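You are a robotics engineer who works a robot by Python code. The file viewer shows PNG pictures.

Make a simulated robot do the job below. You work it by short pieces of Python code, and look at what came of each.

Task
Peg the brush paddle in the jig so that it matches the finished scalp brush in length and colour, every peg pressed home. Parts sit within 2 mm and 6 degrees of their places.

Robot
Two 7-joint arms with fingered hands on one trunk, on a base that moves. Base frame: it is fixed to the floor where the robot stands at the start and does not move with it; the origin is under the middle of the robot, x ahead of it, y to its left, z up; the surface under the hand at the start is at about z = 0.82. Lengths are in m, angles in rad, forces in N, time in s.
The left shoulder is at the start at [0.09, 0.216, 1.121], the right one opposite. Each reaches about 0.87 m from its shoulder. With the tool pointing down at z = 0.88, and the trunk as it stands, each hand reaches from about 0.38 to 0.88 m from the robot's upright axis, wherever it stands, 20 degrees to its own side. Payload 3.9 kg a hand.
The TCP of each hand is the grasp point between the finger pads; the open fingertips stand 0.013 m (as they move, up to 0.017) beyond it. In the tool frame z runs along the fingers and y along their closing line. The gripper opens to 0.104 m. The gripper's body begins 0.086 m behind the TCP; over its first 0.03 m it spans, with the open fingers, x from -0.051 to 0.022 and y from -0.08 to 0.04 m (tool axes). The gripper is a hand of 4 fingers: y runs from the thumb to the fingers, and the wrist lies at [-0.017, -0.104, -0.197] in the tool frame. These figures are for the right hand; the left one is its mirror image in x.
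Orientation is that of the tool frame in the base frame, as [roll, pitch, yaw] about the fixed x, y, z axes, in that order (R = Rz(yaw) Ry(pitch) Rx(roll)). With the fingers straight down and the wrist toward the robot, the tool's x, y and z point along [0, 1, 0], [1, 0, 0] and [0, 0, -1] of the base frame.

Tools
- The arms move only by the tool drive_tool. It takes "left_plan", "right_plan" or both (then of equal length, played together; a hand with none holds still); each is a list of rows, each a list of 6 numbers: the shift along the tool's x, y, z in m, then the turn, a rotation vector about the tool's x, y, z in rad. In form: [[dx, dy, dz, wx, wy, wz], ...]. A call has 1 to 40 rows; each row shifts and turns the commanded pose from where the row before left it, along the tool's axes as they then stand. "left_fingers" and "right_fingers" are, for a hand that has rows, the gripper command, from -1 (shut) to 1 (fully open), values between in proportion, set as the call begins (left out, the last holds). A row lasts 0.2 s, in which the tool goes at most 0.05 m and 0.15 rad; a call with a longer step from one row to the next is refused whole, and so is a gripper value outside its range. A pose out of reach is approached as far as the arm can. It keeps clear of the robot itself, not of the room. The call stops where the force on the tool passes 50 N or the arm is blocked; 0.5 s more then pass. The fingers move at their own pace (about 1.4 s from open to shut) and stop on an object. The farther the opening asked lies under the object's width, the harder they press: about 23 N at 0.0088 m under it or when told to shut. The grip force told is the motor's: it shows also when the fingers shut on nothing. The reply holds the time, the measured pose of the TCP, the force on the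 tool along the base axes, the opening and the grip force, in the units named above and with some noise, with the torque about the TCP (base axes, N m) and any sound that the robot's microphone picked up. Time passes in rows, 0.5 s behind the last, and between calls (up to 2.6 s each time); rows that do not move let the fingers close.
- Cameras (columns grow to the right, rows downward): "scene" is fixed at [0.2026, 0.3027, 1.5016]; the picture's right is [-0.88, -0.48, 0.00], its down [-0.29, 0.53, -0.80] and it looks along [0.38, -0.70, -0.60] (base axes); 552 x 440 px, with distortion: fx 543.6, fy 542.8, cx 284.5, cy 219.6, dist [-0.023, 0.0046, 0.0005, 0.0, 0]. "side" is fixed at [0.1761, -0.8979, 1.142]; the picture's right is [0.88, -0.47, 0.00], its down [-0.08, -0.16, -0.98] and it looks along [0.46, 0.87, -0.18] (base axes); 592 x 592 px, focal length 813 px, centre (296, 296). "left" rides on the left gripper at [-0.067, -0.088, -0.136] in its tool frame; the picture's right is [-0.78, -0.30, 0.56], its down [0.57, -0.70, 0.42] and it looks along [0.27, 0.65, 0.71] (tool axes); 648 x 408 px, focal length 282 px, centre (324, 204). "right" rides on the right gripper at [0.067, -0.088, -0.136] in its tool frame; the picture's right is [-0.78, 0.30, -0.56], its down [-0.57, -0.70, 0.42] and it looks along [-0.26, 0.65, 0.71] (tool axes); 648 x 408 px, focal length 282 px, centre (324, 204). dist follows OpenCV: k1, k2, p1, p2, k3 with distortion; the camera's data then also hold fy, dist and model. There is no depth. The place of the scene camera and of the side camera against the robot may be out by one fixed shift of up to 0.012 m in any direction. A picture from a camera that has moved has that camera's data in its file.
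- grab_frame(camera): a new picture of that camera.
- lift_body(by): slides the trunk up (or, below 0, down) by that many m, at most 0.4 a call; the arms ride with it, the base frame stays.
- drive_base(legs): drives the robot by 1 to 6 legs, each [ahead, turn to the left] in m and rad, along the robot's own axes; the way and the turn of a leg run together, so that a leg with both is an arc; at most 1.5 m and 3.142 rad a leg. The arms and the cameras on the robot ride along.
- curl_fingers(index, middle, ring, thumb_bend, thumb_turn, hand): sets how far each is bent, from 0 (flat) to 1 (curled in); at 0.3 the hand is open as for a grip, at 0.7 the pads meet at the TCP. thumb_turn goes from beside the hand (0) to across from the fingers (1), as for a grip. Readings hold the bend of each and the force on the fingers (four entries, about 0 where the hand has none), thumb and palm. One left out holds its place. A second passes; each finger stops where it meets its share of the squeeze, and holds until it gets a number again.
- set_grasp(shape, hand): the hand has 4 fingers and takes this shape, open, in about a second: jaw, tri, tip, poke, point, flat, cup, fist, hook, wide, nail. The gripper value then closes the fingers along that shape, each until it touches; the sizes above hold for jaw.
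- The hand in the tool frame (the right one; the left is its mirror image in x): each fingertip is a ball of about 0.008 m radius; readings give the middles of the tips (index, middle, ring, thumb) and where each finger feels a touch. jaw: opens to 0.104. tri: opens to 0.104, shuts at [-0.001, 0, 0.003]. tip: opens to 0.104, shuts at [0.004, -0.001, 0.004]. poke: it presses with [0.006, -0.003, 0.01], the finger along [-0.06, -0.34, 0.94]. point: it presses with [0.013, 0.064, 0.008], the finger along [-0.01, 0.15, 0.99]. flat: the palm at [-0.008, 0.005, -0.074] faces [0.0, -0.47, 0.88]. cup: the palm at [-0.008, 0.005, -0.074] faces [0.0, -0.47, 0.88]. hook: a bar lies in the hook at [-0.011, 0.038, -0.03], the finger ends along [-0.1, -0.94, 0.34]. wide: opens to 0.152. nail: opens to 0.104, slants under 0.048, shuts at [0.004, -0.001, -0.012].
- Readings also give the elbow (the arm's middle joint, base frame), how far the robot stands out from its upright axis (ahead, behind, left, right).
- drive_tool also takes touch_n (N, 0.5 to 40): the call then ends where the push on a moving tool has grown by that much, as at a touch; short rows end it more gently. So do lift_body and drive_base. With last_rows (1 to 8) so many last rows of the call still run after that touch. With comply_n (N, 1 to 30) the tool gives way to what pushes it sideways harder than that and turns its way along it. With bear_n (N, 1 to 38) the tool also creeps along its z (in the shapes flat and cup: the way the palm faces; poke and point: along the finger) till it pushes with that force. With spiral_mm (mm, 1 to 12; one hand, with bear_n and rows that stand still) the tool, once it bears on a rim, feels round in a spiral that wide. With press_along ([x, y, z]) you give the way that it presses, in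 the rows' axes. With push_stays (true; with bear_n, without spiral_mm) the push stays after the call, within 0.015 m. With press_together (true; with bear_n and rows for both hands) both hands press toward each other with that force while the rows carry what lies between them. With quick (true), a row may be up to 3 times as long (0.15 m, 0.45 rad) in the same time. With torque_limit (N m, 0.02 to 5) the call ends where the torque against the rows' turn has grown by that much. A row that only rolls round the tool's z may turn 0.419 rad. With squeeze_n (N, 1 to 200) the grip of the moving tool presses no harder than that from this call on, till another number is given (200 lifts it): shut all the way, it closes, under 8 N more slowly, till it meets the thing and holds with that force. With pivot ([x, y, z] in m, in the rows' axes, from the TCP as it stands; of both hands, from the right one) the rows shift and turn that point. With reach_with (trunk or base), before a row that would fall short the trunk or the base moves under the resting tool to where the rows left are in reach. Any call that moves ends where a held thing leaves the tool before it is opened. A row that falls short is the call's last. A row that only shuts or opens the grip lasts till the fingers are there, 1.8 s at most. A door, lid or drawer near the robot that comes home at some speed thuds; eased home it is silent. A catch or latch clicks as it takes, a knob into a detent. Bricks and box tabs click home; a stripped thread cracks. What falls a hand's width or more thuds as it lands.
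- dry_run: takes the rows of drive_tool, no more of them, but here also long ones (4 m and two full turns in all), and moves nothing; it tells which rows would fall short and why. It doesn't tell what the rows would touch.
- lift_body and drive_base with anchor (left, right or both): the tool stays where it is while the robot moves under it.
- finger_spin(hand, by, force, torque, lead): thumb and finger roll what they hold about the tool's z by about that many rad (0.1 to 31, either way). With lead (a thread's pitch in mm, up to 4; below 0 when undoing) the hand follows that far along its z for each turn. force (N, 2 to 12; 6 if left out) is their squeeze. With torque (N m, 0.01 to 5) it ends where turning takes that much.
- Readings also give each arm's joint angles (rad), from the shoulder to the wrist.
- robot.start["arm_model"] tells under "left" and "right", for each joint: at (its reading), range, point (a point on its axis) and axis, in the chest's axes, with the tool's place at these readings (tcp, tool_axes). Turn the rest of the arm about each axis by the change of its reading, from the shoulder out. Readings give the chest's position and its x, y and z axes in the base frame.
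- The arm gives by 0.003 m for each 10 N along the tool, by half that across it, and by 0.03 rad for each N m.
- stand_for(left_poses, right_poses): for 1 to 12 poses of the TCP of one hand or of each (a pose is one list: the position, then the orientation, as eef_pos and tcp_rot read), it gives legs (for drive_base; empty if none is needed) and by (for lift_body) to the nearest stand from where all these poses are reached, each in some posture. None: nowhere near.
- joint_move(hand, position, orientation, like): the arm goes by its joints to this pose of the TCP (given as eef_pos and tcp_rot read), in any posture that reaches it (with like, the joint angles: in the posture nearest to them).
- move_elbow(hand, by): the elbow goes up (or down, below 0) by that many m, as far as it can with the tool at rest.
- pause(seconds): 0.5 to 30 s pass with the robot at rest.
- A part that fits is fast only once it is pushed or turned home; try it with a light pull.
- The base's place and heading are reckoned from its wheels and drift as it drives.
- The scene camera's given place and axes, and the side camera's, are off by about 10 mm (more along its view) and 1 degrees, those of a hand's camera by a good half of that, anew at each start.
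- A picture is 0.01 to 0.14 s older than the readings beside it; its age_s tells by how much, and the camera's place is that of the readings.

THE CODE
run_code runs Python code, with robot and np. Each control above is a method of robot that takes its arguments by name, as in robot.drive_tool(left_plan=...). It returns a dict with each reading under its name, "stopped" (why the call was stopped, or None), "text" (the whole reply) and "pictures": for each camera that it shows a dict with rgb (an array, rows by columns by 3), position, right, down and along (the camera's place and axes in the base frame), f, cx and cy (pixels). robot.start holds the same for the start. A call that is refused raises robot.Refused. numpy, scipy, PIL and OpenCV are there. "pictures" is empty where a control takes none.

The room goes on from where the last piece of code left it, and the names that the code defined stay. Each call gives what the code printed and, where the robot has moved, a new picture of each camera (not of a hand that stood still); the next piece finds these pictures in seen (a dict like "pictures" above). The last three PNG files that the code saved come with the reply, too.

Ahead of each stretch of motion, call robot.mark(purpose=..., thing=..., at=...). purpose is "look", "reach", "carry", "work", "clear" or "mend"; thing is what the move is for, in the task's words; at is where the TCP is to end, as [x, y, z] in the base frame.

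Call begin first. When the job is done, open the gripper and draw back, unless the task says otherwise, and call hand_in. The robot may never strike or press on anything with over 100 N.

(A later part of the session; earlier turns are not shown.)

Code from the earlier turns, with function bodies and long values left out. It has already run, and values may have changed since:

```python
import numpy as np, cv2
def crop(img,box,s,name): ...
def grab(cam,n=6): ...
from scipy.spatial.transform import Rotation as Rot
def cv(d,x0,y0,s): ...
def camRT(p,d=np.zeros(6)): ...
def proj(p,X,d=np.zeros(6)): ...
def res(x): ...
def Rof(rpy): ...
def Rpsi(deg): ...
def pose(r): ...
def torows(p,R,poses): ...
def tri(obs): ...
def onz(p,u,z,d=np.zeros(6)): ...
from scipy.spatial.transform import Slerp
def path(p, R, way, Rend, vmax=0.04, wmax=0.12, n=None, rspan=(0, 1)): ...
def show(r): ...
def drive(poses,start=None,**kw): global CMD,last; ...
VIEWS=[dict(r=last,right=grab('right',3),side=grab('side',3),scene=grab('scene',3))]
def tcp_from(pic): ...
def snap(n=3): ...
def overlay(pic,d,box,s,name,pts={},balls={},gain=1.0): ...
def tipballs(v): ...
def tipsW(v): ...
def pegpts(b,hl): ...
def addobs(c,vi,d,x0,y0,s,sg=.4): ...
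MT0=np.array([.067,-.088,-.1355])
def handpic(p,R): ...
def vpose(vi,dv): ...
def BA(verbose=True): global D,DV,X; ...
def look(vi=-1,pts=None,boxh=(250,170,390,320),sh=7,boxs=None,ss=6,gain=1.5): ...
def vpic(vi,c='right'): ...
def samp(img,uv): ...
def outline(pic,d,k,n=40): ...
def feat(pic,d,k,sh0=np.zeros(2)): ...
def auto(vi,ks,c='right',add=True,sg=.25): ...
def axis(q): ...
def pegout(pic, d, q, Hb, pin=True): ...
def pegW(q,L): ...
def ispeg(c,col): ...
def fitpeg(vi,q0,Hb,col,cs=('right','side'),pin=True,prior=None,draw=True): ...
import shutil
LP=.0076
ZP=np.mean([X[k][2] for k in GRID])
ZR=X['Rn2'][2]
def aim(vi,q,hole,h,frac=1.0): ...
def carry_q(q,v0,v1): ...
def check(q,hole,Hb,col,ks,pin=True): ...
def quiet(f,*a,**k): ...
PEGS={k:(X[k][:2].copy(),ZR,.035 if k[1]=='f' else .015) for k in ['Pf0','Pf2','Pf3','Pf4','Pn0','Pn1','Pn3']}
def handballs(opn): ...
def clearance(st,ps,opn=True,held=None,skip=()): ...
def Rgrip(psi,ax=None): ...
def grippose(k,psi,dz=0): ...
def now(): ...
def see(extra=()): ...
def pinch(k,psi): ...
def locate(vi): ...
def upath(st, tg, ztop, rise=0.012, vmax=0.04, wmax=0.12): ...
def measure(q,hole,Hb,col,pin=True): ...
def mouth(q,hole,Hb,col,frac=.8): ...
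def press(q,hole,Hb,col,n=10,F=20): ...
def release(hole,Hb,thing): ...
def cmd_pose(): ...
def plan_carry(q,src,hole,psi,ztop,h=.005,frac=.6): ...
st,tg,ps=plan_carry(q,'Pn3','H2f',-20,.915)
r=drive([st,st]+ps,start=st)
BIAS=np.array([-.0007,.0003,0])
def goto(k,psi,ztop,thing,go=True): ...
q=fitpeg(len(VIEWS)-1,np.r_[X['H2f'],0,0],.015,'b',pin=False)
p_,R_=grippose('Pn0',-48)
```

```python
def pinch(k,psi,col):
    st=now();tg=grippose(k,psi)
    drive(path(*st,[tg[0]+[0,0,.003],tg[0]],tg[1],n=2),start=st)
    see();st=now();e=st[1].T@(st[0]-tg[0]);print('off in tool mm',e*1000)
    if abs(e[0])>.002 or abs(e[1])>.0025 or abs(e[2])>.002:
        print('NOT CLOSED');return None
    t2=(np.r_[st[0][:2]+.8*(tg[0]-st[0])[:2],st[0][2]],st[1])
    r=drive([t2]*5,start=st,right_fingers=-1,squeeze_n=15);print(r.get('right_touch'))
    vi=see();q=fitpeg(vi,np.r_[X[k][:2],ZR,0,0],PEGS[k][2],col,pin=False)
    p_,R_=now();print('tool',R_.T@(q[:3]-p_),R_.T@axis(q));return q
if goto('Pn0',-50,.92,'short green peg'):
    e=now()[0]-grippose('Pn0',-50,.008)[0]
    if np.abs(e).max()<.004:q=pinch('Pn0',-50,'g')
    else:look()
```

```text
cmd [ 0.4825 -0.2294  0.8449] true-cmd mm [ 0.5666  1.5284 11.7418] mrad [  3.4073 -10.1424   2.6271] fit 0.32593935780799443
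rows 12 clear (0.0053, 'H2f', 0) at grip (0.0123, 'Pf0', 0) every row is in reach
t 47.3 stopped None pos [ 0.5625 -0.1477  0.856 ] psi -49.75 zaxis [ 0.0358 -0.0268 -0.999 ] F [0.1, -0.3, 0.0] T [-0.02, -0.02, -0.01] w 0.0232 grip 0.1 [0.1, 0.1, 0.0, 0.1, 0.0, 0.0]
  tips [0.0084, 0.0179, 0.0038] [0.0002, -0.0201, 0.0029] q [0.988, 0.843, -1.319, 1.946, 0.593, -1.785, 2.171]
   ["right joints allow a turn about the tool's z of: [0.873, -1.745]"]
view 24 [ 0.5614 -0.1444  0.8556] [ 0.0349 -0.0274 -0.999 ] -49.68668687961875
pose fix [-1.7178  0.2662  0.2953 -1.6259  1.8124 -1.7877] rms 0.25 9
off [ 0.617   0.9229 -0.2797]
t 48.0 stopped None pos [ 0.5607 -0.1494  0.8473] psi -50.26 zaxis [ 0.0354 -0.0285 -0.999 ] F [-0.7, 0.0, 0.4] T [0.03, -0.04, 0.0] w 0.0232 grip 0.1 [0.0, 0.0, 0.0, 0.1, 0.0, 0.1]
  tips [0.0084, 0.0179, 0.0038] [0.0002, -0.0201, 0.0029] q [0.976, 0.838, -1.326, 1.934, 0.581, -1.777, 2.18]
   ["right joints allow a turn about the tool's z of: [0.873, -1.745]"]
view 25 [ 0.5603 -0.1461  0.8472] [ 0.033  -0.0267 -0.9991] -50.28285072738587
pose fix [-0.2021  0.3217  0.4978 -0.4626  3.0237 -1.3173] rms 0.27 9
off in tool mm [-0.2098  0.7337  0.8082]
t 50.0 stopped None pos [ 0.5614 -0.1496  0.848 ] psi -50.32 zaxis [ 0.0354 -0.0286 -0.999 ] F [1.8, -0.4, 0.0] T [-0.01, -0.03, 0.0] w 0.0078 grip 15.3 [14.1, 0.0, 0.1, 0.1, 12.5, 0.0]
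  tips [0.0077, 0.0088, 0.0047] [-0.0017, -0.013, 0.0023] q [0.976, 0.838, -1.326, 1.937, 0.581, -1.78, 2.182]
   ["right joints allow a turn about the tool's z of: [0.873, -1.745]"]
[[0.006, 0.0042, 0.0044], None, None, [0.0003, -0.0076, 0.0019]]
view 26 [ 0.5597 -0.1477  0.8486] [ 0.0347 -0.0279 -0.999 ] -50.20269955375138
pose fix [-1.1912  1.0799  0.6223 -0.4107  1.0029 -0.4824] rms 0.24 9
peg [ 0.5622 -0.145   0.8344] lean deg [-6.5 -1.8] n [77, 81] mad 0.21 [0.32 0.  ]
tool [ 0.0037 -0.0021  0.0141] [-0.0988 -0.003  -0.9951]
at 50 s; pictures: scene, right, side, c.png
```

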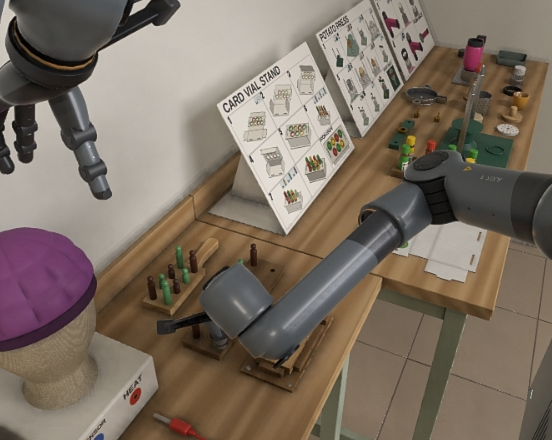

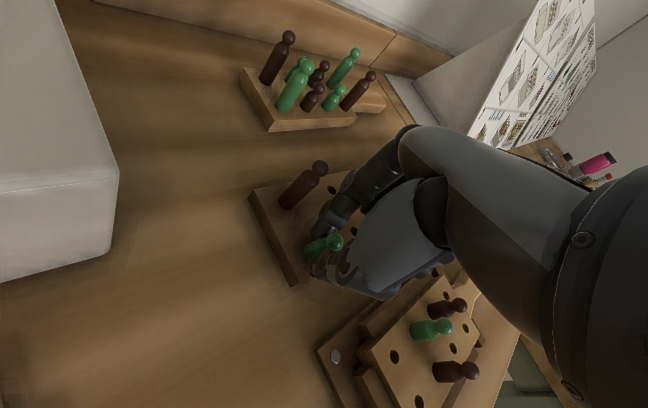

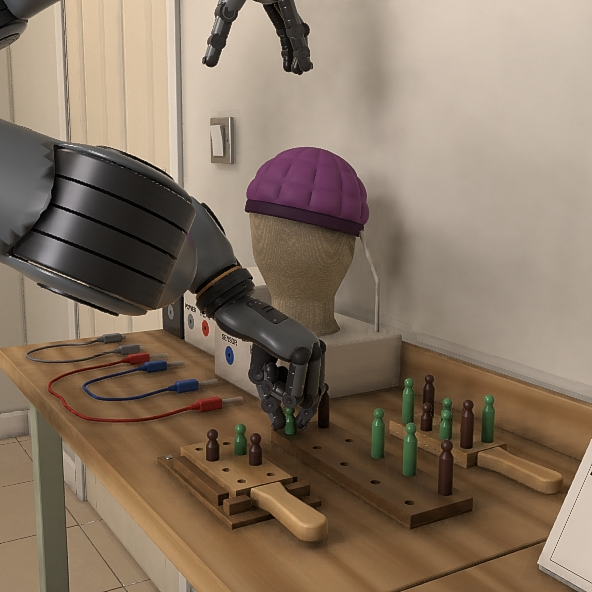

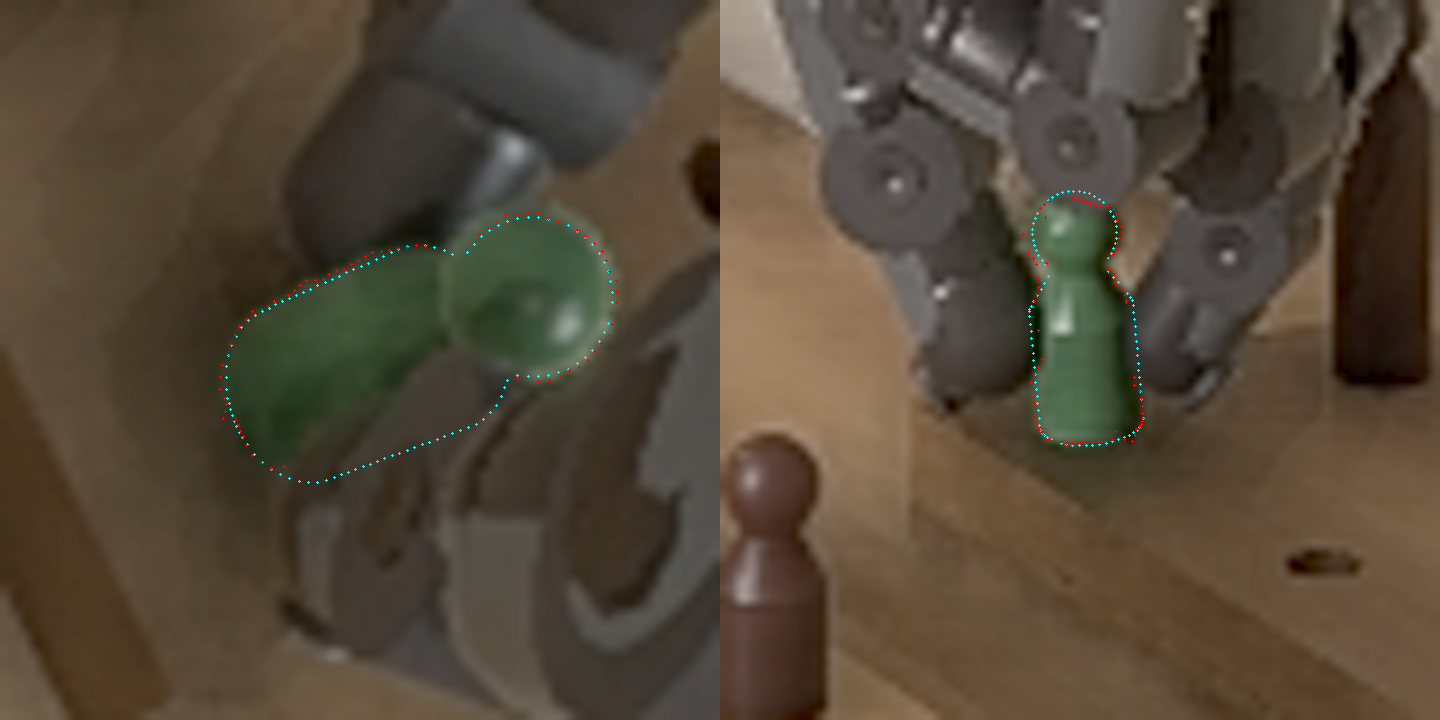

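```python
for psi in (-45,-50,-55,-60):st,tg,ps=plan_carry(q,'Pn0','H2n',psi,.918,frac=.85)
```

```text
cmd [ 0.5601 -0.1487  0.8492] true-cmd mm [ 0.1497  0.1989 -0.5638] mrad [-1.007   4.1745 -1.6518] fit 0.42940822105426524
rows 11 clear (0.0035, 'H2f', 10) every row is in reach
seated clear closed/open (0.0011, 'H2f', 0) (0.0031, 'H2f', 0)
cmd [ 0.5601 -0.1487  0.8492] true-cmd mm [ 0.1497  0.1989 -0.5638] mrad [-1.007   4.1745 -1.6518] fit 0.42940822105426524
rows 11 clear (0.0052, 'H2f', 10) every row is in reach
seated clear closed/open (0.0031, 'H2f', 0) (0.0053, 'H2f', 0)
cmd [ 0.5601 -0.1487  0.8492] true-cmd mm [ 0.1497  0.1989 -0.5638] mrad [-1.007   4.1745 -1.6518] fit 0.42940822105426524
rows 11 clear (0.0068, 'H2f', 10) every row is in reach
seated clear closed/open (0.0044, 'H1n', 0) (0.0043, 'H1n', 0)
cmd [ 0.5601 -0.1487  0.8492] true-cmd mm [ 0.1497  0.1989 -0.5638] mrad [-1.007   4.1745 -1.6518] fit 0.42940822105426524
rows 11 clear (0.0078, 'H1n', 10) every row is in reach
seated clear closed/open (0.0027, 'H1n', 0) (0.002, 'H1n', 0)
at 50 s; pictures: scene, side
```

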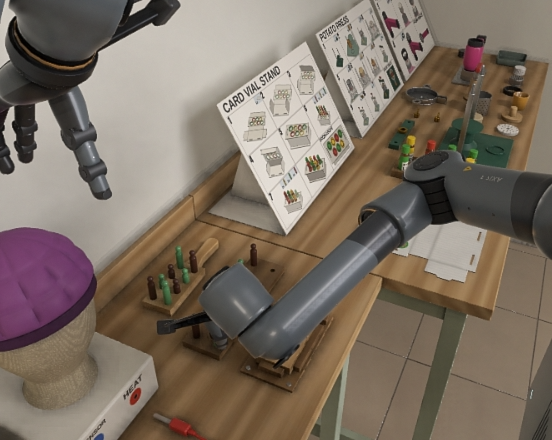

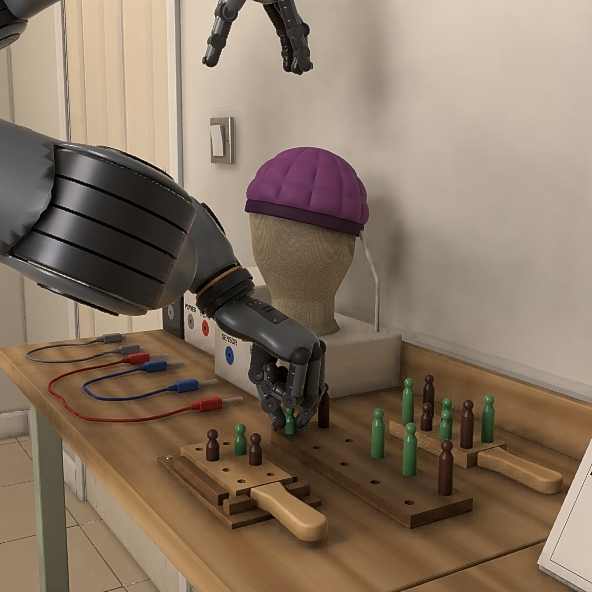

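```python
st,tg,ps=plan_carry(q,'Pn0','H2n',-54,.922,h=.006,frac=.85)
robot.mark(purpose="carry",thing="short green peg",at=(tg[0]-[0,0,.0136]).tolist())
r=drive(ps,start=st);PEGS.pop('Pn0');print(r.get('right_touch'))
q=measure(q,'H2n',.015,'g');cmd_pose()
```

```text
cmd [ 0.5601 -0.1487  0.8492] true-cmd mm [ 0.1497  0.1989 -0.5638] mrad [-1.007   4.1745 -1.6518] fit 0.42940822105426524
rows 11 clear (0.0067, 'H2f', 10) every row is in reach
seated clear closed/open (0.0046, 'H2f', 0) (0.0048, 'H1n', 0)
t 52.7 stopped None pos [ 0.4524 -0.2287  0.8706] psi -53.79 zaxis [-0.0617 -0.0459 -0.997 ] F [-0.3, -1.1, -0.9] T [0.04, 0.02, -0.01] w 0.009 grip 14.7 [13.6, 0.1, 0.1, 0.0, 13.7, 0.0]
  tips [0.0067, 0.0073, 0.0042] [-0.0017, -0.013, 0.0023] q [1.018, 1.248, -1.447, 2.384, 0.754, -1.791, 2.339]
   ["right joints allow a turn about the tool's z of: [0.698, -1.745]"]
[[0.0062, 0.004, 0.004], None, None, [0.0006, -0.0081, 0.0014]]
view 27 [ 0.452  -0.2263  0.8709] [-0.0632 -0.0478 -0.9969] -53.81731456153859
pose fix [-0.2517  0.4377 -0.3932 -0.4358  0.2768 -0.5066] rms 0.20 8
peg [ 0.4517 -0.2252  0.8565] lean deg [6.1 3.6] n [68, 130] mad 0.22 [ 0.33 -0.17]
expected [ 0.453  -0.2251  0.8558] [-1.1 -0.6] tool [ 0.0025 -0.0028  0.0136] [ 0.0453  0.0122 -0.9989]
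pin end - hole [-1.1939  0.8385  6.4468] shoulder [-0.3915  1.3176 13.9891]
cmd [ 0.4517 -0.2297  0.8703] true-cmd mm [ 0.4659  1.408  -0.1079] mrad [ 0.2971 -1.2239  3.5669] fit 0.36359967637003143
at 53 s; pictures: scene, right, side, c.png
```

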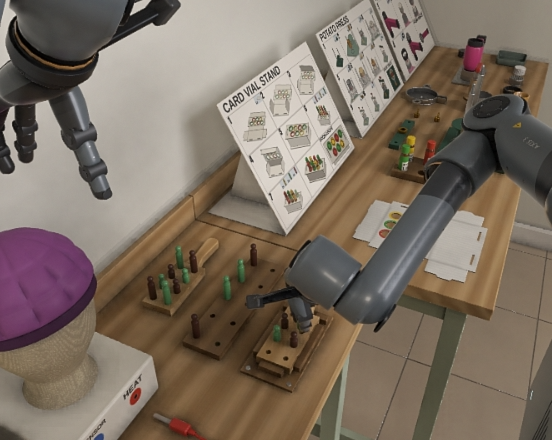

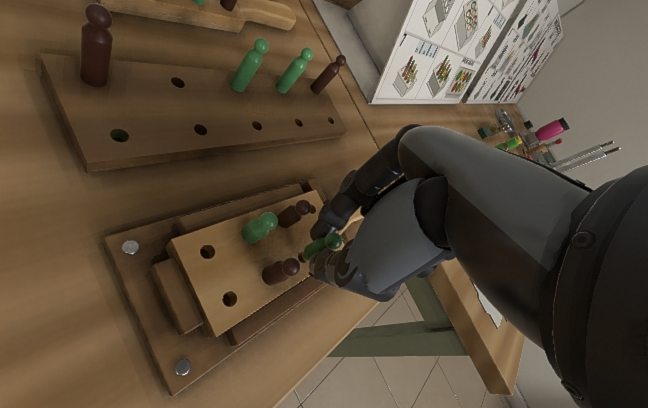

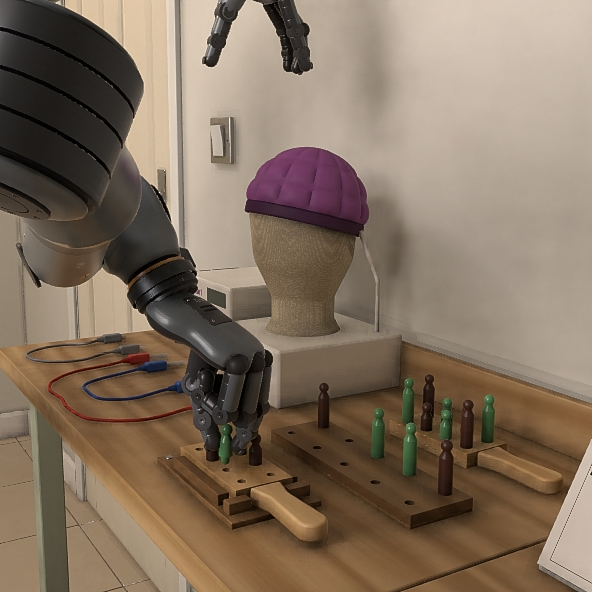

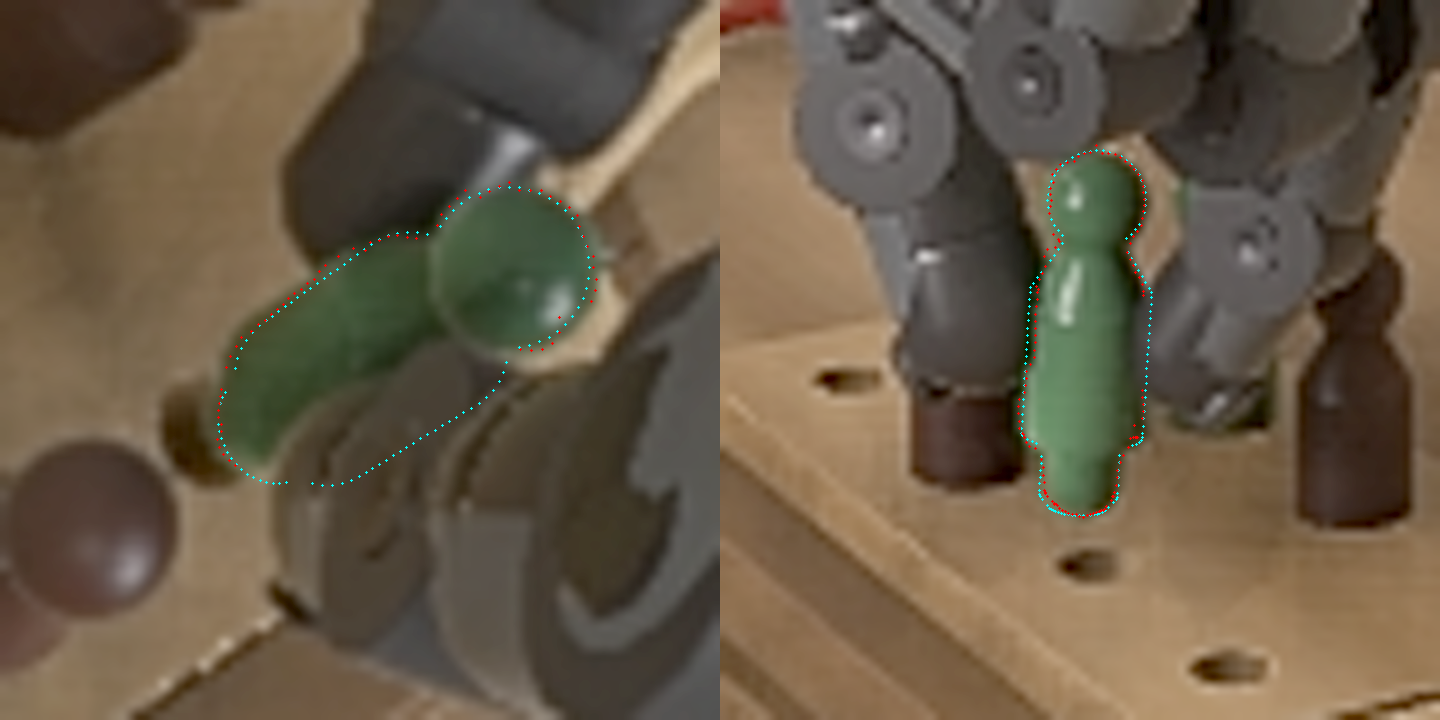

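```python
def mouth(q,hole,Hb,col,frac=.9):
    st,tg=aim(len(VIEWS)-1,q,hole,.0003,frac)
    ang=np.linalg.norm(Rot.from_matrix(st[1].T@tg[1]).as_rotvec())
    ps=[(tg[0]+[0,0,.0015],tg[1]),tg]
    if ang>.05:
        ps=[((st[0]+ps[0][0])/2,Slerp([0,1],Rot.from_matrix([st[1],tg[1]]))(.55).as_matrix())]+ps
    print('clear',clearance(st,ps+[(tg[0]-[0,0,.009],tg[1])],False))
    drive(ps,start=st,touch_n=4)
    return measure(q,hole,Hb,col)
robot.mark(purpose="work",thing="short green peg",at=(now()[0]-[0,.002,.014]).tolist())
q=mouth(q,'H2n',.015,'g');shutil.copy('c.png','a.png')
q=press(q,'H2n',.015,'g')
```

```text
clear (0.005, 'H2f', 0)
t 53.7 stopped None pos [ 0.4509 -0.231   0.8636] psi -53.86 zaxis [ 0.0321  0.0153 -0.9994] F [-0.4, -1.3, 0.6] T [0.01, -0.01, 0.01] w 0.009 grip 14.9 [14.2, 0.0, 0.0, 0.0, 13.8, 0.1]
  tips [0.0067, 0.0073, 0.0042] [-0.0002, -0.013, 0.0017] q [0.958, 1.309, -1.466, 2.431, 0.618, -1.702, 2.403]
   ["right joints allow a turn about the tool's z of: [0.698, -1.571]"]
view 28 [ 0.4504 -0.2296  0.8635] [ 0.0333  0.0141 -0.9993] -53.88443019589046
pose fix [ 0.2879  0.2379  0.1074  0.6721  0.2755 -0.3495] rms 0.32 8
peg [ 0.4518 -0.2274  0.8501] lean deg [1.5 1.7] n [63, 92] mad 0.20 [ 0.54 -0.42]
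expected [ 0.452  -0.2268  0.8502] [0.7 0. ] tool [ 0.002  -0.0025  0.0136] [ 0.0731 -0.0021 -0.9973]
pin end - hole [-0.5314 -1.0831  0.0665] shoulder [-0.3341 -0.864   7.6608]
NOT PRESSED
at 54 s; pictures: scene, right, side, c.png, a.png
```

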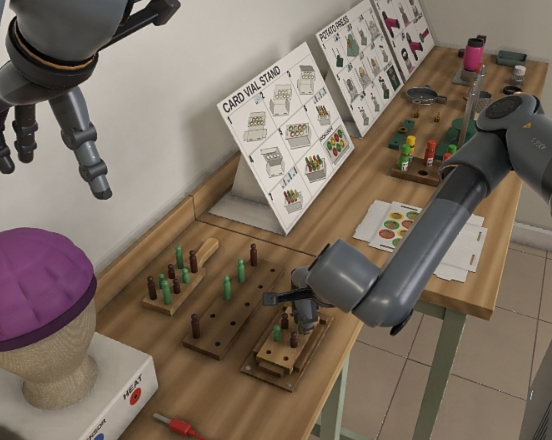

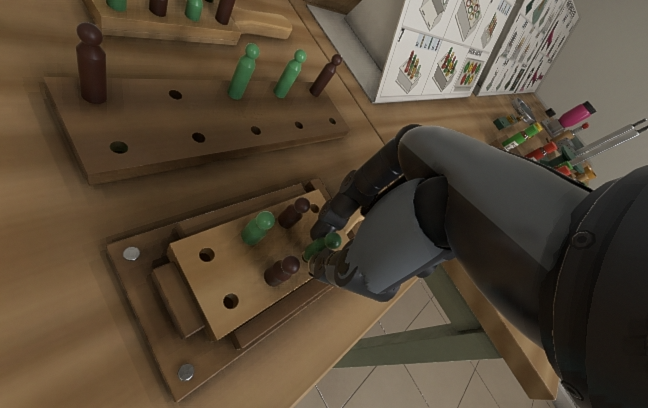

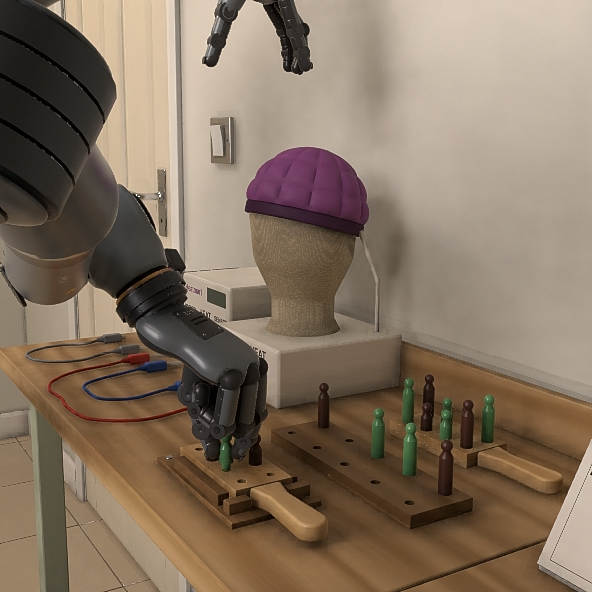

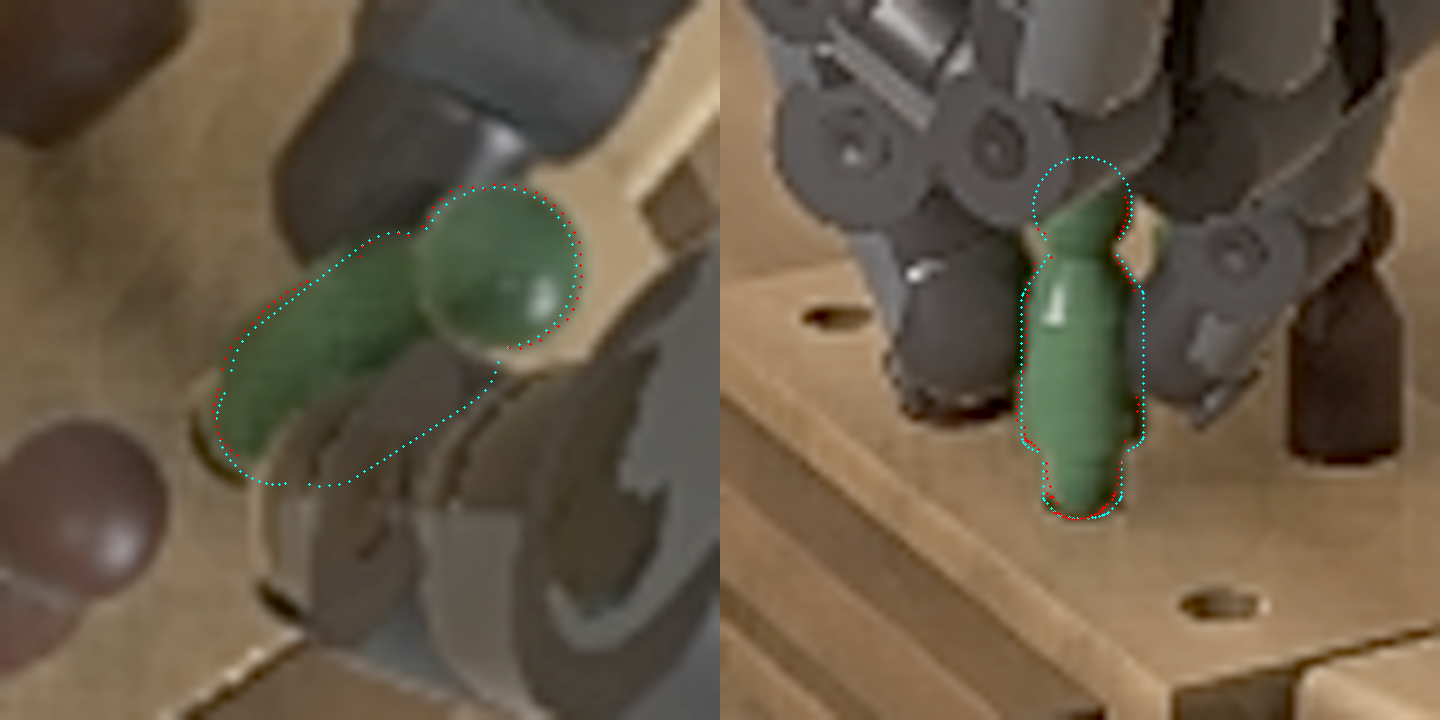

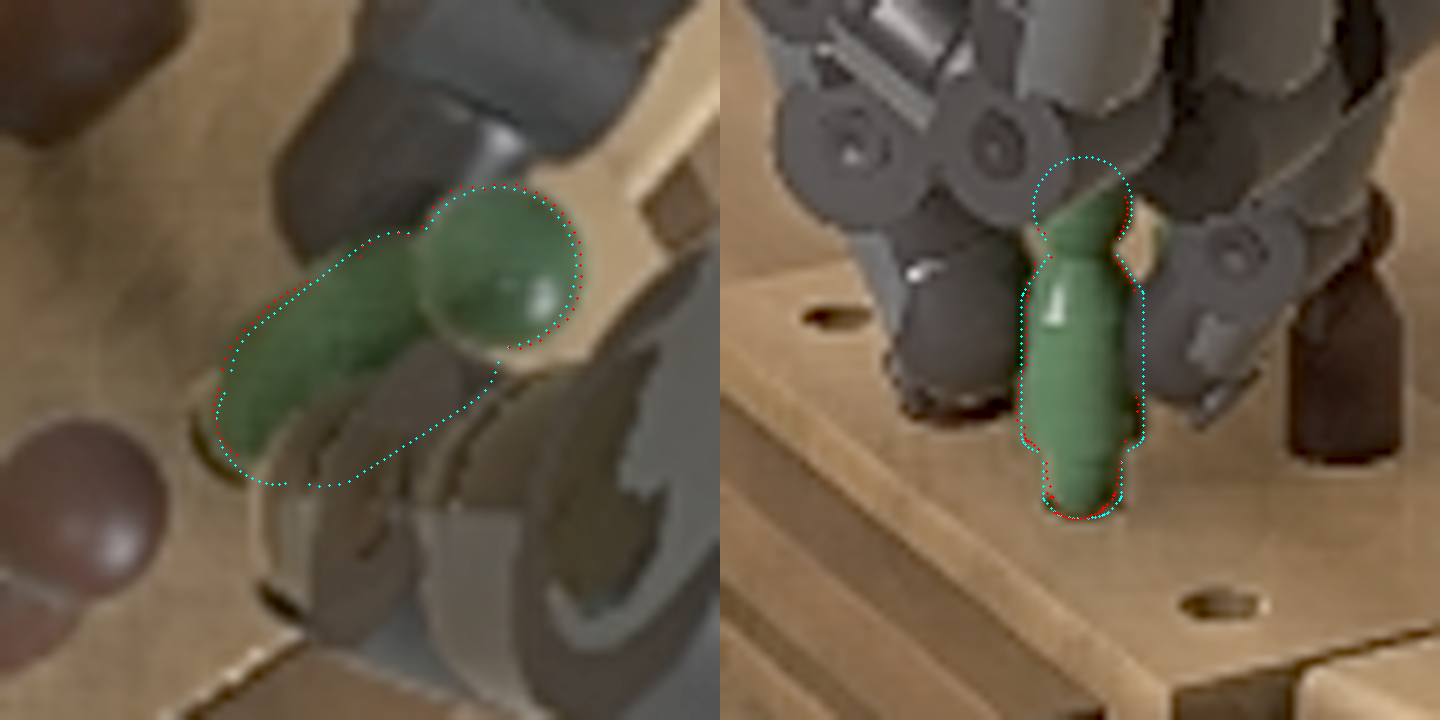

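```python
def press(q,hole,Hb,col,n=10,F=20,lim=.0013):
    e=pegW(q,np.array([[0,0,-LP]]))[0]-X[hole]
    if np.linalg.norm(e[:2])>lim or np.linalg.norm(q[3:])>.07:
        print('NOT PRESSED');return q
    st=now();tg=(st[0]-np.r_[e[:2],0]*.6,st[1])
    r=drive([tg]*n,start=st,bear_n=F,press_along=(st[1].T@np.array([0,0,-1.])).tolist())
    print(r.get('right_touch'),r.get('right_mean force'))
    return measure(q,hole,Hb,col,pin=False)
q=press(q,'H2n',.015,'g')
```

```text
t 56.1 stopped None pos [ 0.4525 -0.2304  0.8542] psi -54.00 zaxis [ 0.048   0.0156 -0.9987] F [-1.0, -2.8, 19.0] T [0.05, 0.0, -0.1] w 0.0096 grip 15.3 [15.6, 0.0, 0.0, 0.1, 18.2, 0.0]
  tips [0.0067, 0.0073, 0.0042] [-0.0026, -0.0121, 0.0018] q [0.937, 1.288, -1.478, 2.405, 0.579, -1.689, 2.416]
   ["right joints allow a turn about the tool's z of: [0.698, -1.571]", 'heard: snap']
[[0.0067, 0.0046, 0.0042], None, None, [0.0013, -0.0089, 0.0041]] [-2.12, -1.77, 15.35]
view 29 [ 0.4518 -0.2282  0.8544] [ 0.0449  0.0162 -0.9989] -54.00595229986662
pose fix [-0.1589  0.8045 -0.4068  1.4594  2.0192  1.3018] rms 0.35 8
peg [ 0.4518 -0.2269  0.8422] lean deg [4.2 3.4] n [53, 63] mad 0.16 [ 0.23 -0.41]
expected [ 0.4531 -0.2262  0.8402] [0.7 1.6] tool [ 0.0006 -0.0026  0.0116] [ 0.1411  0.0085 -0.99  ]
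pin end - hole [-0.8414 -0.8414 -7.8505] shoulder [-0.2837 -0.3912 -0.2844]
at 56 s; pictures: scene, right, side, c.png
```

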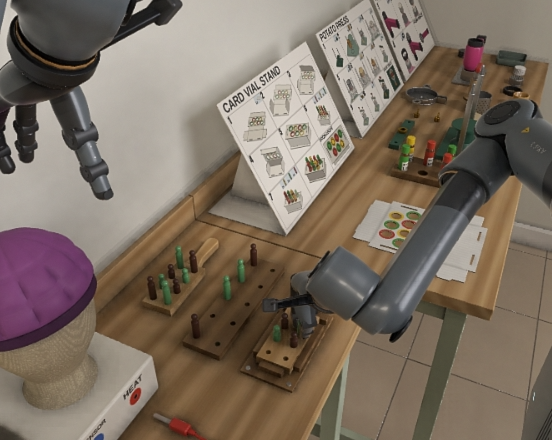

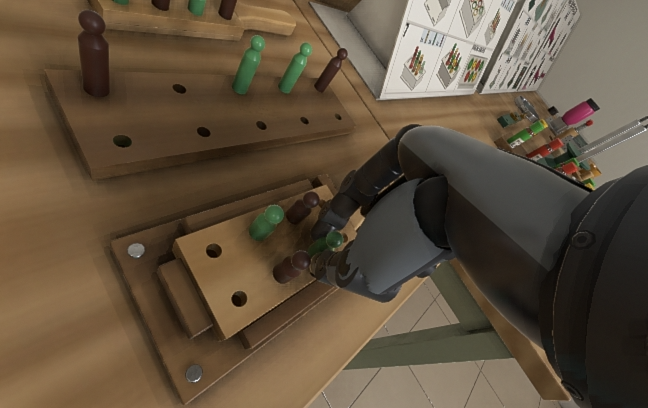

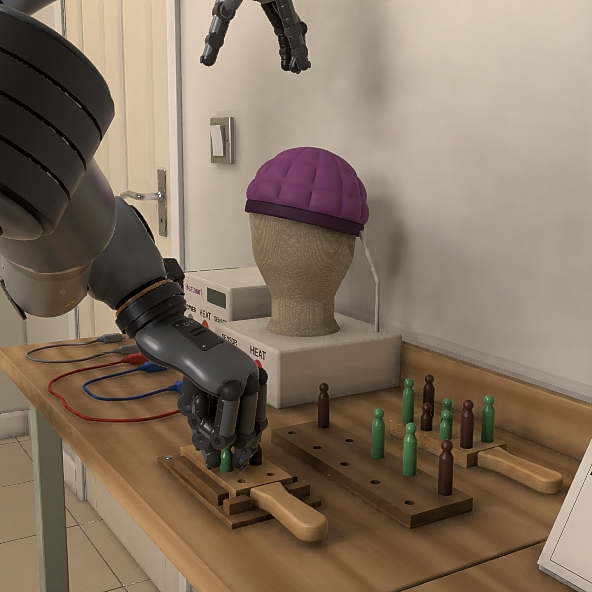

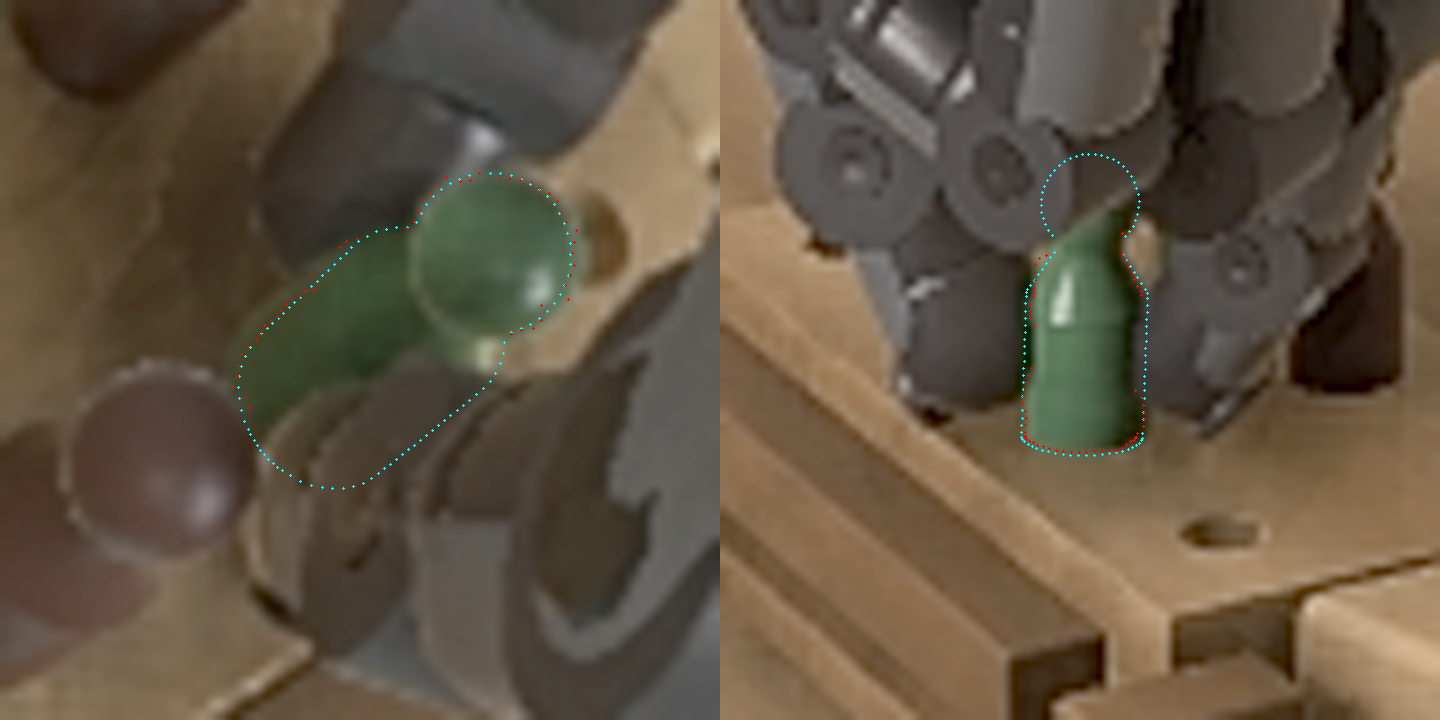

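```python
release('H2n',.015,'short green peg')
q=fitpeg(len(VIEWS)-1,np.r_[X['H2n'],0,0],.015,'g',pin=False);print((q[:3]-X['H2n'])*1000)
AX=np.array([.03,.035,-1.]);AX/=np.linalg.norm(AX);PIN=np.array([.0036,-.0012,.0033])
def grippose(k,psi,dz=0):
    R=Rgrip(psi);return np.r_[X[k][:2],ZR+.029+dz]-R@PIN,R
keep=dict(PEGS)
for src,hole in [('Pf3','H3f'),('Pf4','H3n'),('Pf0','H0f'),('Pf2','H0n')]:
    a=[];b=[]
    for psi in(-20,-35,-45,-52,-60,-70):
        g=grippose(src,psi);a.append(clearance((g[0]+[0,0,.04],g[1]),[(g[0]+[0,0,.01],g[1]),g],True,skip=(src,))[0])
        R=Rgrip(psi);s=(np.r_[X[hole][:2],ZP+.027]-R@PIN,R);b.append(min(clearance((s[0]+[0,0,.04],R),[(s[0]+[0,0,.01],R),s],o,skip=(src,))[0] for o in(0,1)))
    print(src,a,hole,b);PEGS.pop(src);PEGS[hole]=(X[hole][:2],ZP,.035)
PEGS=keep
```

```text
t 58.6 stopped None pos [ 0.4535 -0.2302  0.8545] psi -54.00 zaxis [ 0.048   0.0156 -0.9987] F [-0.1, 0.4, 0.6] T [-0.02, 0.03, -0.03] w 0.0254 grip 0.0 [0.1, 0.0, 0.0, 0.1, 0.0, 0.0]
  tips [0.0082, 0.0174, 0.0036] [-0.0007, -0.0214, 0.0025] q [0.937, 1.292, -1.475, 2.412, 0.579, -1.695, 2.416]
   ["right joints allow a turn about the tool's z of: [0.698, -1.571]"]
view 30 [ 0.4522 -0.2285  0.8555] [ 0.0456  0.014  -0.9989] -53.964616401589495
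pose fix [-0.5742  0.0339  0.4677  1.5106  1.0139  1.7359] rms 0.34 8
peg [ 0.4521 -0.2258  0.8425] lean deg [ 1.5 -1.1] n [73, 76] mad 0.19 [-0.1  -0.19]
[-0.037   0.729   0.0243]
Pf3 [0.0034, 0.0013, 0.005, 0.0059, 0.0038, 0.0041] H3f [0.0137, 0.0088, 0.0069, 0.0064, 0.0065, 0.0029]
Pf4 [0.0796, 0.0741, 0.0689, 0.0653, 0.0616, 0.0576] H3n [-0.0079, -0.0012, 0.0024, 0.005, 0.0064, 0.0028]
Pf0 [0.0415, 0.0402, 0.042, 0.0445, 0.048, 0.0482] H0f [0.0193, 0.0154, 0.0118, 0.0092, 0.0061, 0.0023]
Pf2 [0.0401, 0.041, 0.0441, 0.0473, 0.0517, 0.058] H0n [-0.0079, -0.0012, 0.0025, 0.0046, 0.0053, 0.0024]
at 59 s; pictures: scene, right, side, c.png
```

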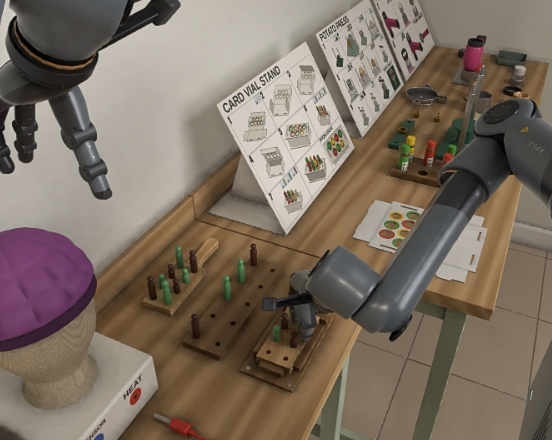

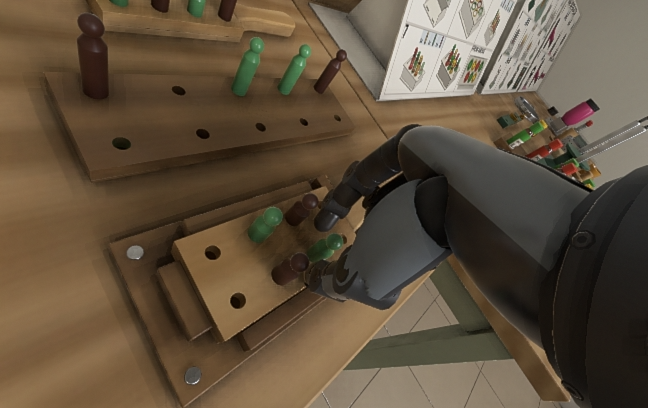

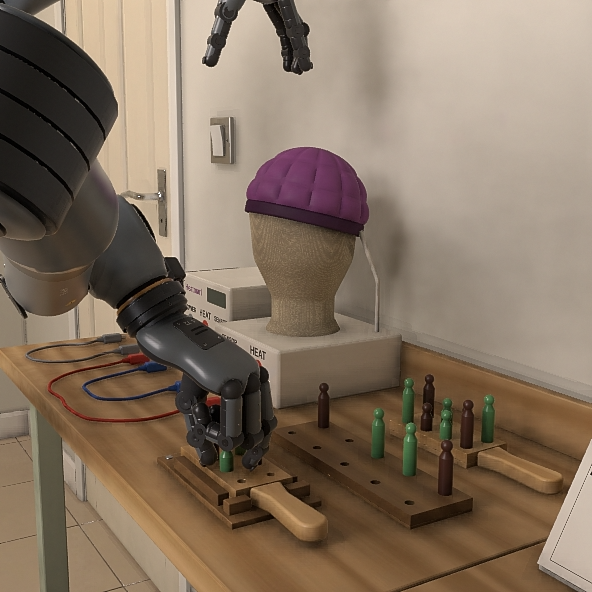

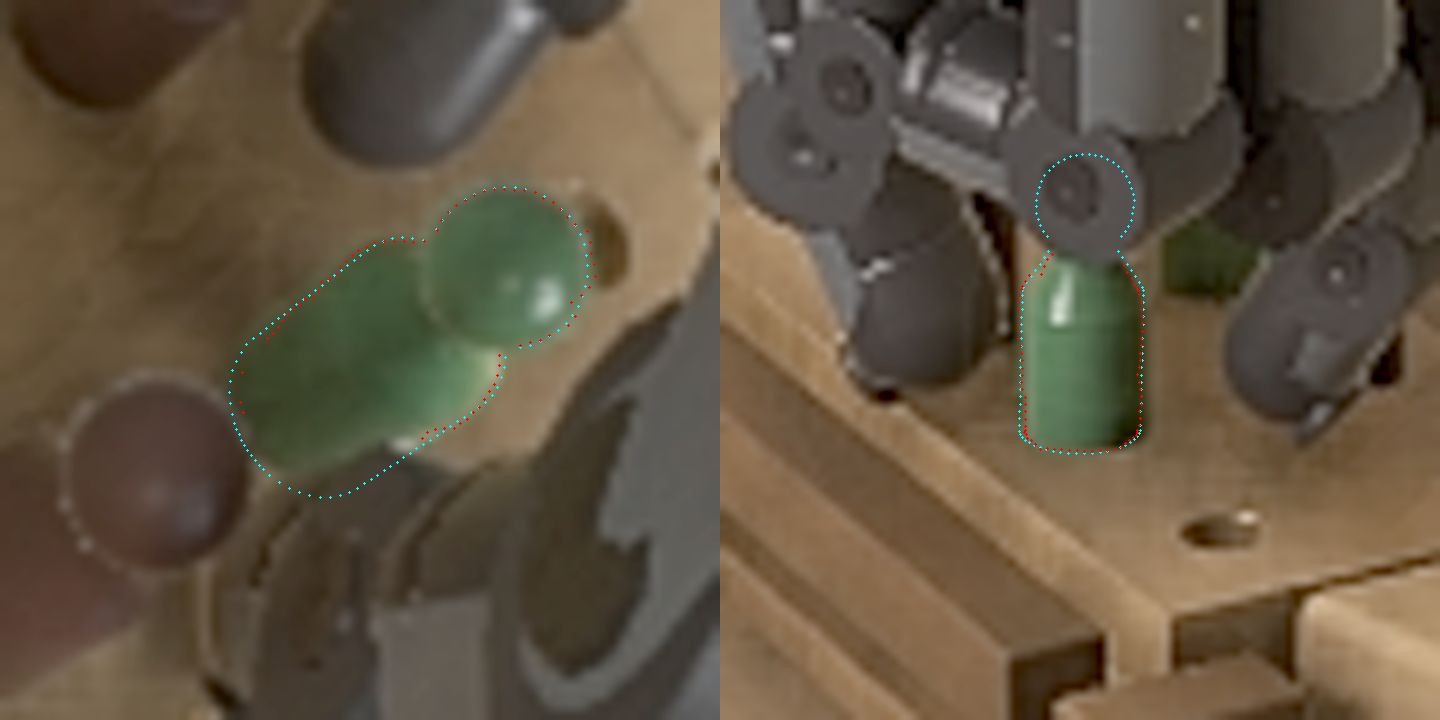

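```python
def fetch(k,psi,ztop,thing,col):
    if goto(k,psi,ztop,thing):
        e=now()[0]-grippose(k,psi,.008)[0]
        if np.abs(e).max()<.004:return pinch(k,psi,col)
        look()
q=fetch('Pf3',-52,.925,'long green peg','g')
```

```text
cmd [ 0.4513 -0.2304  0.8443] true-cmd mm [ 1.6611  0.2694 10.7134] mrad [  8.8017 -17.5626   3.8928] fit 0.5717637790839447
rows 11 clear (0.0035, 'H2n', 0) at grip (0.0059, 'Pf4', 0) every row is in reach
t 61.2 stopped None pos [ 0.6084 -0.2971  0.8721] psi -52.14 zaxis [ 0.0474 -0.0056 -0.9989] F [-0.1, -0.2, 0.1] T [0.01, 0.0, -0.02] w 0.0255 grip 0.0 [0.0, 0.1, 0.0, 0.0, 0.0, 0.1]
  tips [0.0082, 0.0174, 0.0036] [-0.0006, -0.0212, 0.0021] q [1.049, 1.199, -1.379, 1.901, 0.709, -1.445, 2.035]
   ["right joints allow a turn about the tool's z of: [1.396, -1.396]"]
view 31 [ 0.6089 -0.2953  0.8722] [ 0.0467 -0.0064 -0.9989] -52.0876326523267
pose fix [ 0.0978  0.2269  0.493   1.764   0.6952 -2.908 ] rms 0.11 7
off [-0.1051 -0.4163 -0.9291]
t 62.1 stopped None pos [ 0.6094 -0.2962  0.8642] psi -51.67 zaxis [ 0.0453 -0.0121 -0.9989] F [-0.3, -0.3, -0.8] T [-0.04, -0.02, 0.03] w 0.0255 grip 0.1 [0.1, 0.0, 0.0, 0.1, 0.0, 0.0]
  tips [0.0082, 0.0174, 0.0036] [-0.0006, -0.0212, 0.0021] q [1.042, 1.185, -1.388, 1.885, 0.691, -1.436, 2.033]
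   ["right joints allow a turn about the tool's z of: [1.396, -1.396]"]
view 32 [ 0.6102 -0.2944  0.8655] [ 0.0449 -0.012  -0.9989] -51.61143136702605
pose fix [ 0.4041 -0.2932  0.7682 -0.4091  0.0467 -0.4646] rms 0.12 6
off in tool mm [0.9036 0.7517 0.6081]
t 64.0 stopped None pos [ 0.6086 -0.2965  0.8657] psi -51.67 zaxis [ 0.0453 -0.0121 -0.9989] F [-0.6, 0.3, -0.6] T [-0.01, 0.0, 0.0] w 0.0092 grip 14.8 [13.8, 0.1, 0.1, 0.0, 13.7, 0.1]
  tips [0.0077, 0.0079, 0.0018] [-0.0022, -0.013, 0.0017] q [1.042, 1.189, -1.386, 1.89, 0.693, -1.44, 2.033]
   ["right joints allow a turn about the tool's z of: [1.396, -1.396]"]
[[0.0043, 0.0041, 0.0032], None, None, [0.0009, -0.0075, 0.0015]]
view 33 [ 0.6083 -0.2949  0.866 ] [ 0.0442 -0.0117 -0.999 ] -51.586141997240766
pose fix [-0.1642  0.5474  0.0003  0.2363 -0.154  -1.1963] rms 0.12 5
peg [ 0.6101 -0.2927  0.8343] lean deg [-2.6 -0.3] n [100, 136] mad 0.19 [ 0.49 -0.01]
tool [ 0.0024 -0.0027  0.0314] [-0.0101  0.0136 -0.9999]
at 64 s; pictures: scene, right, side, c.png
```

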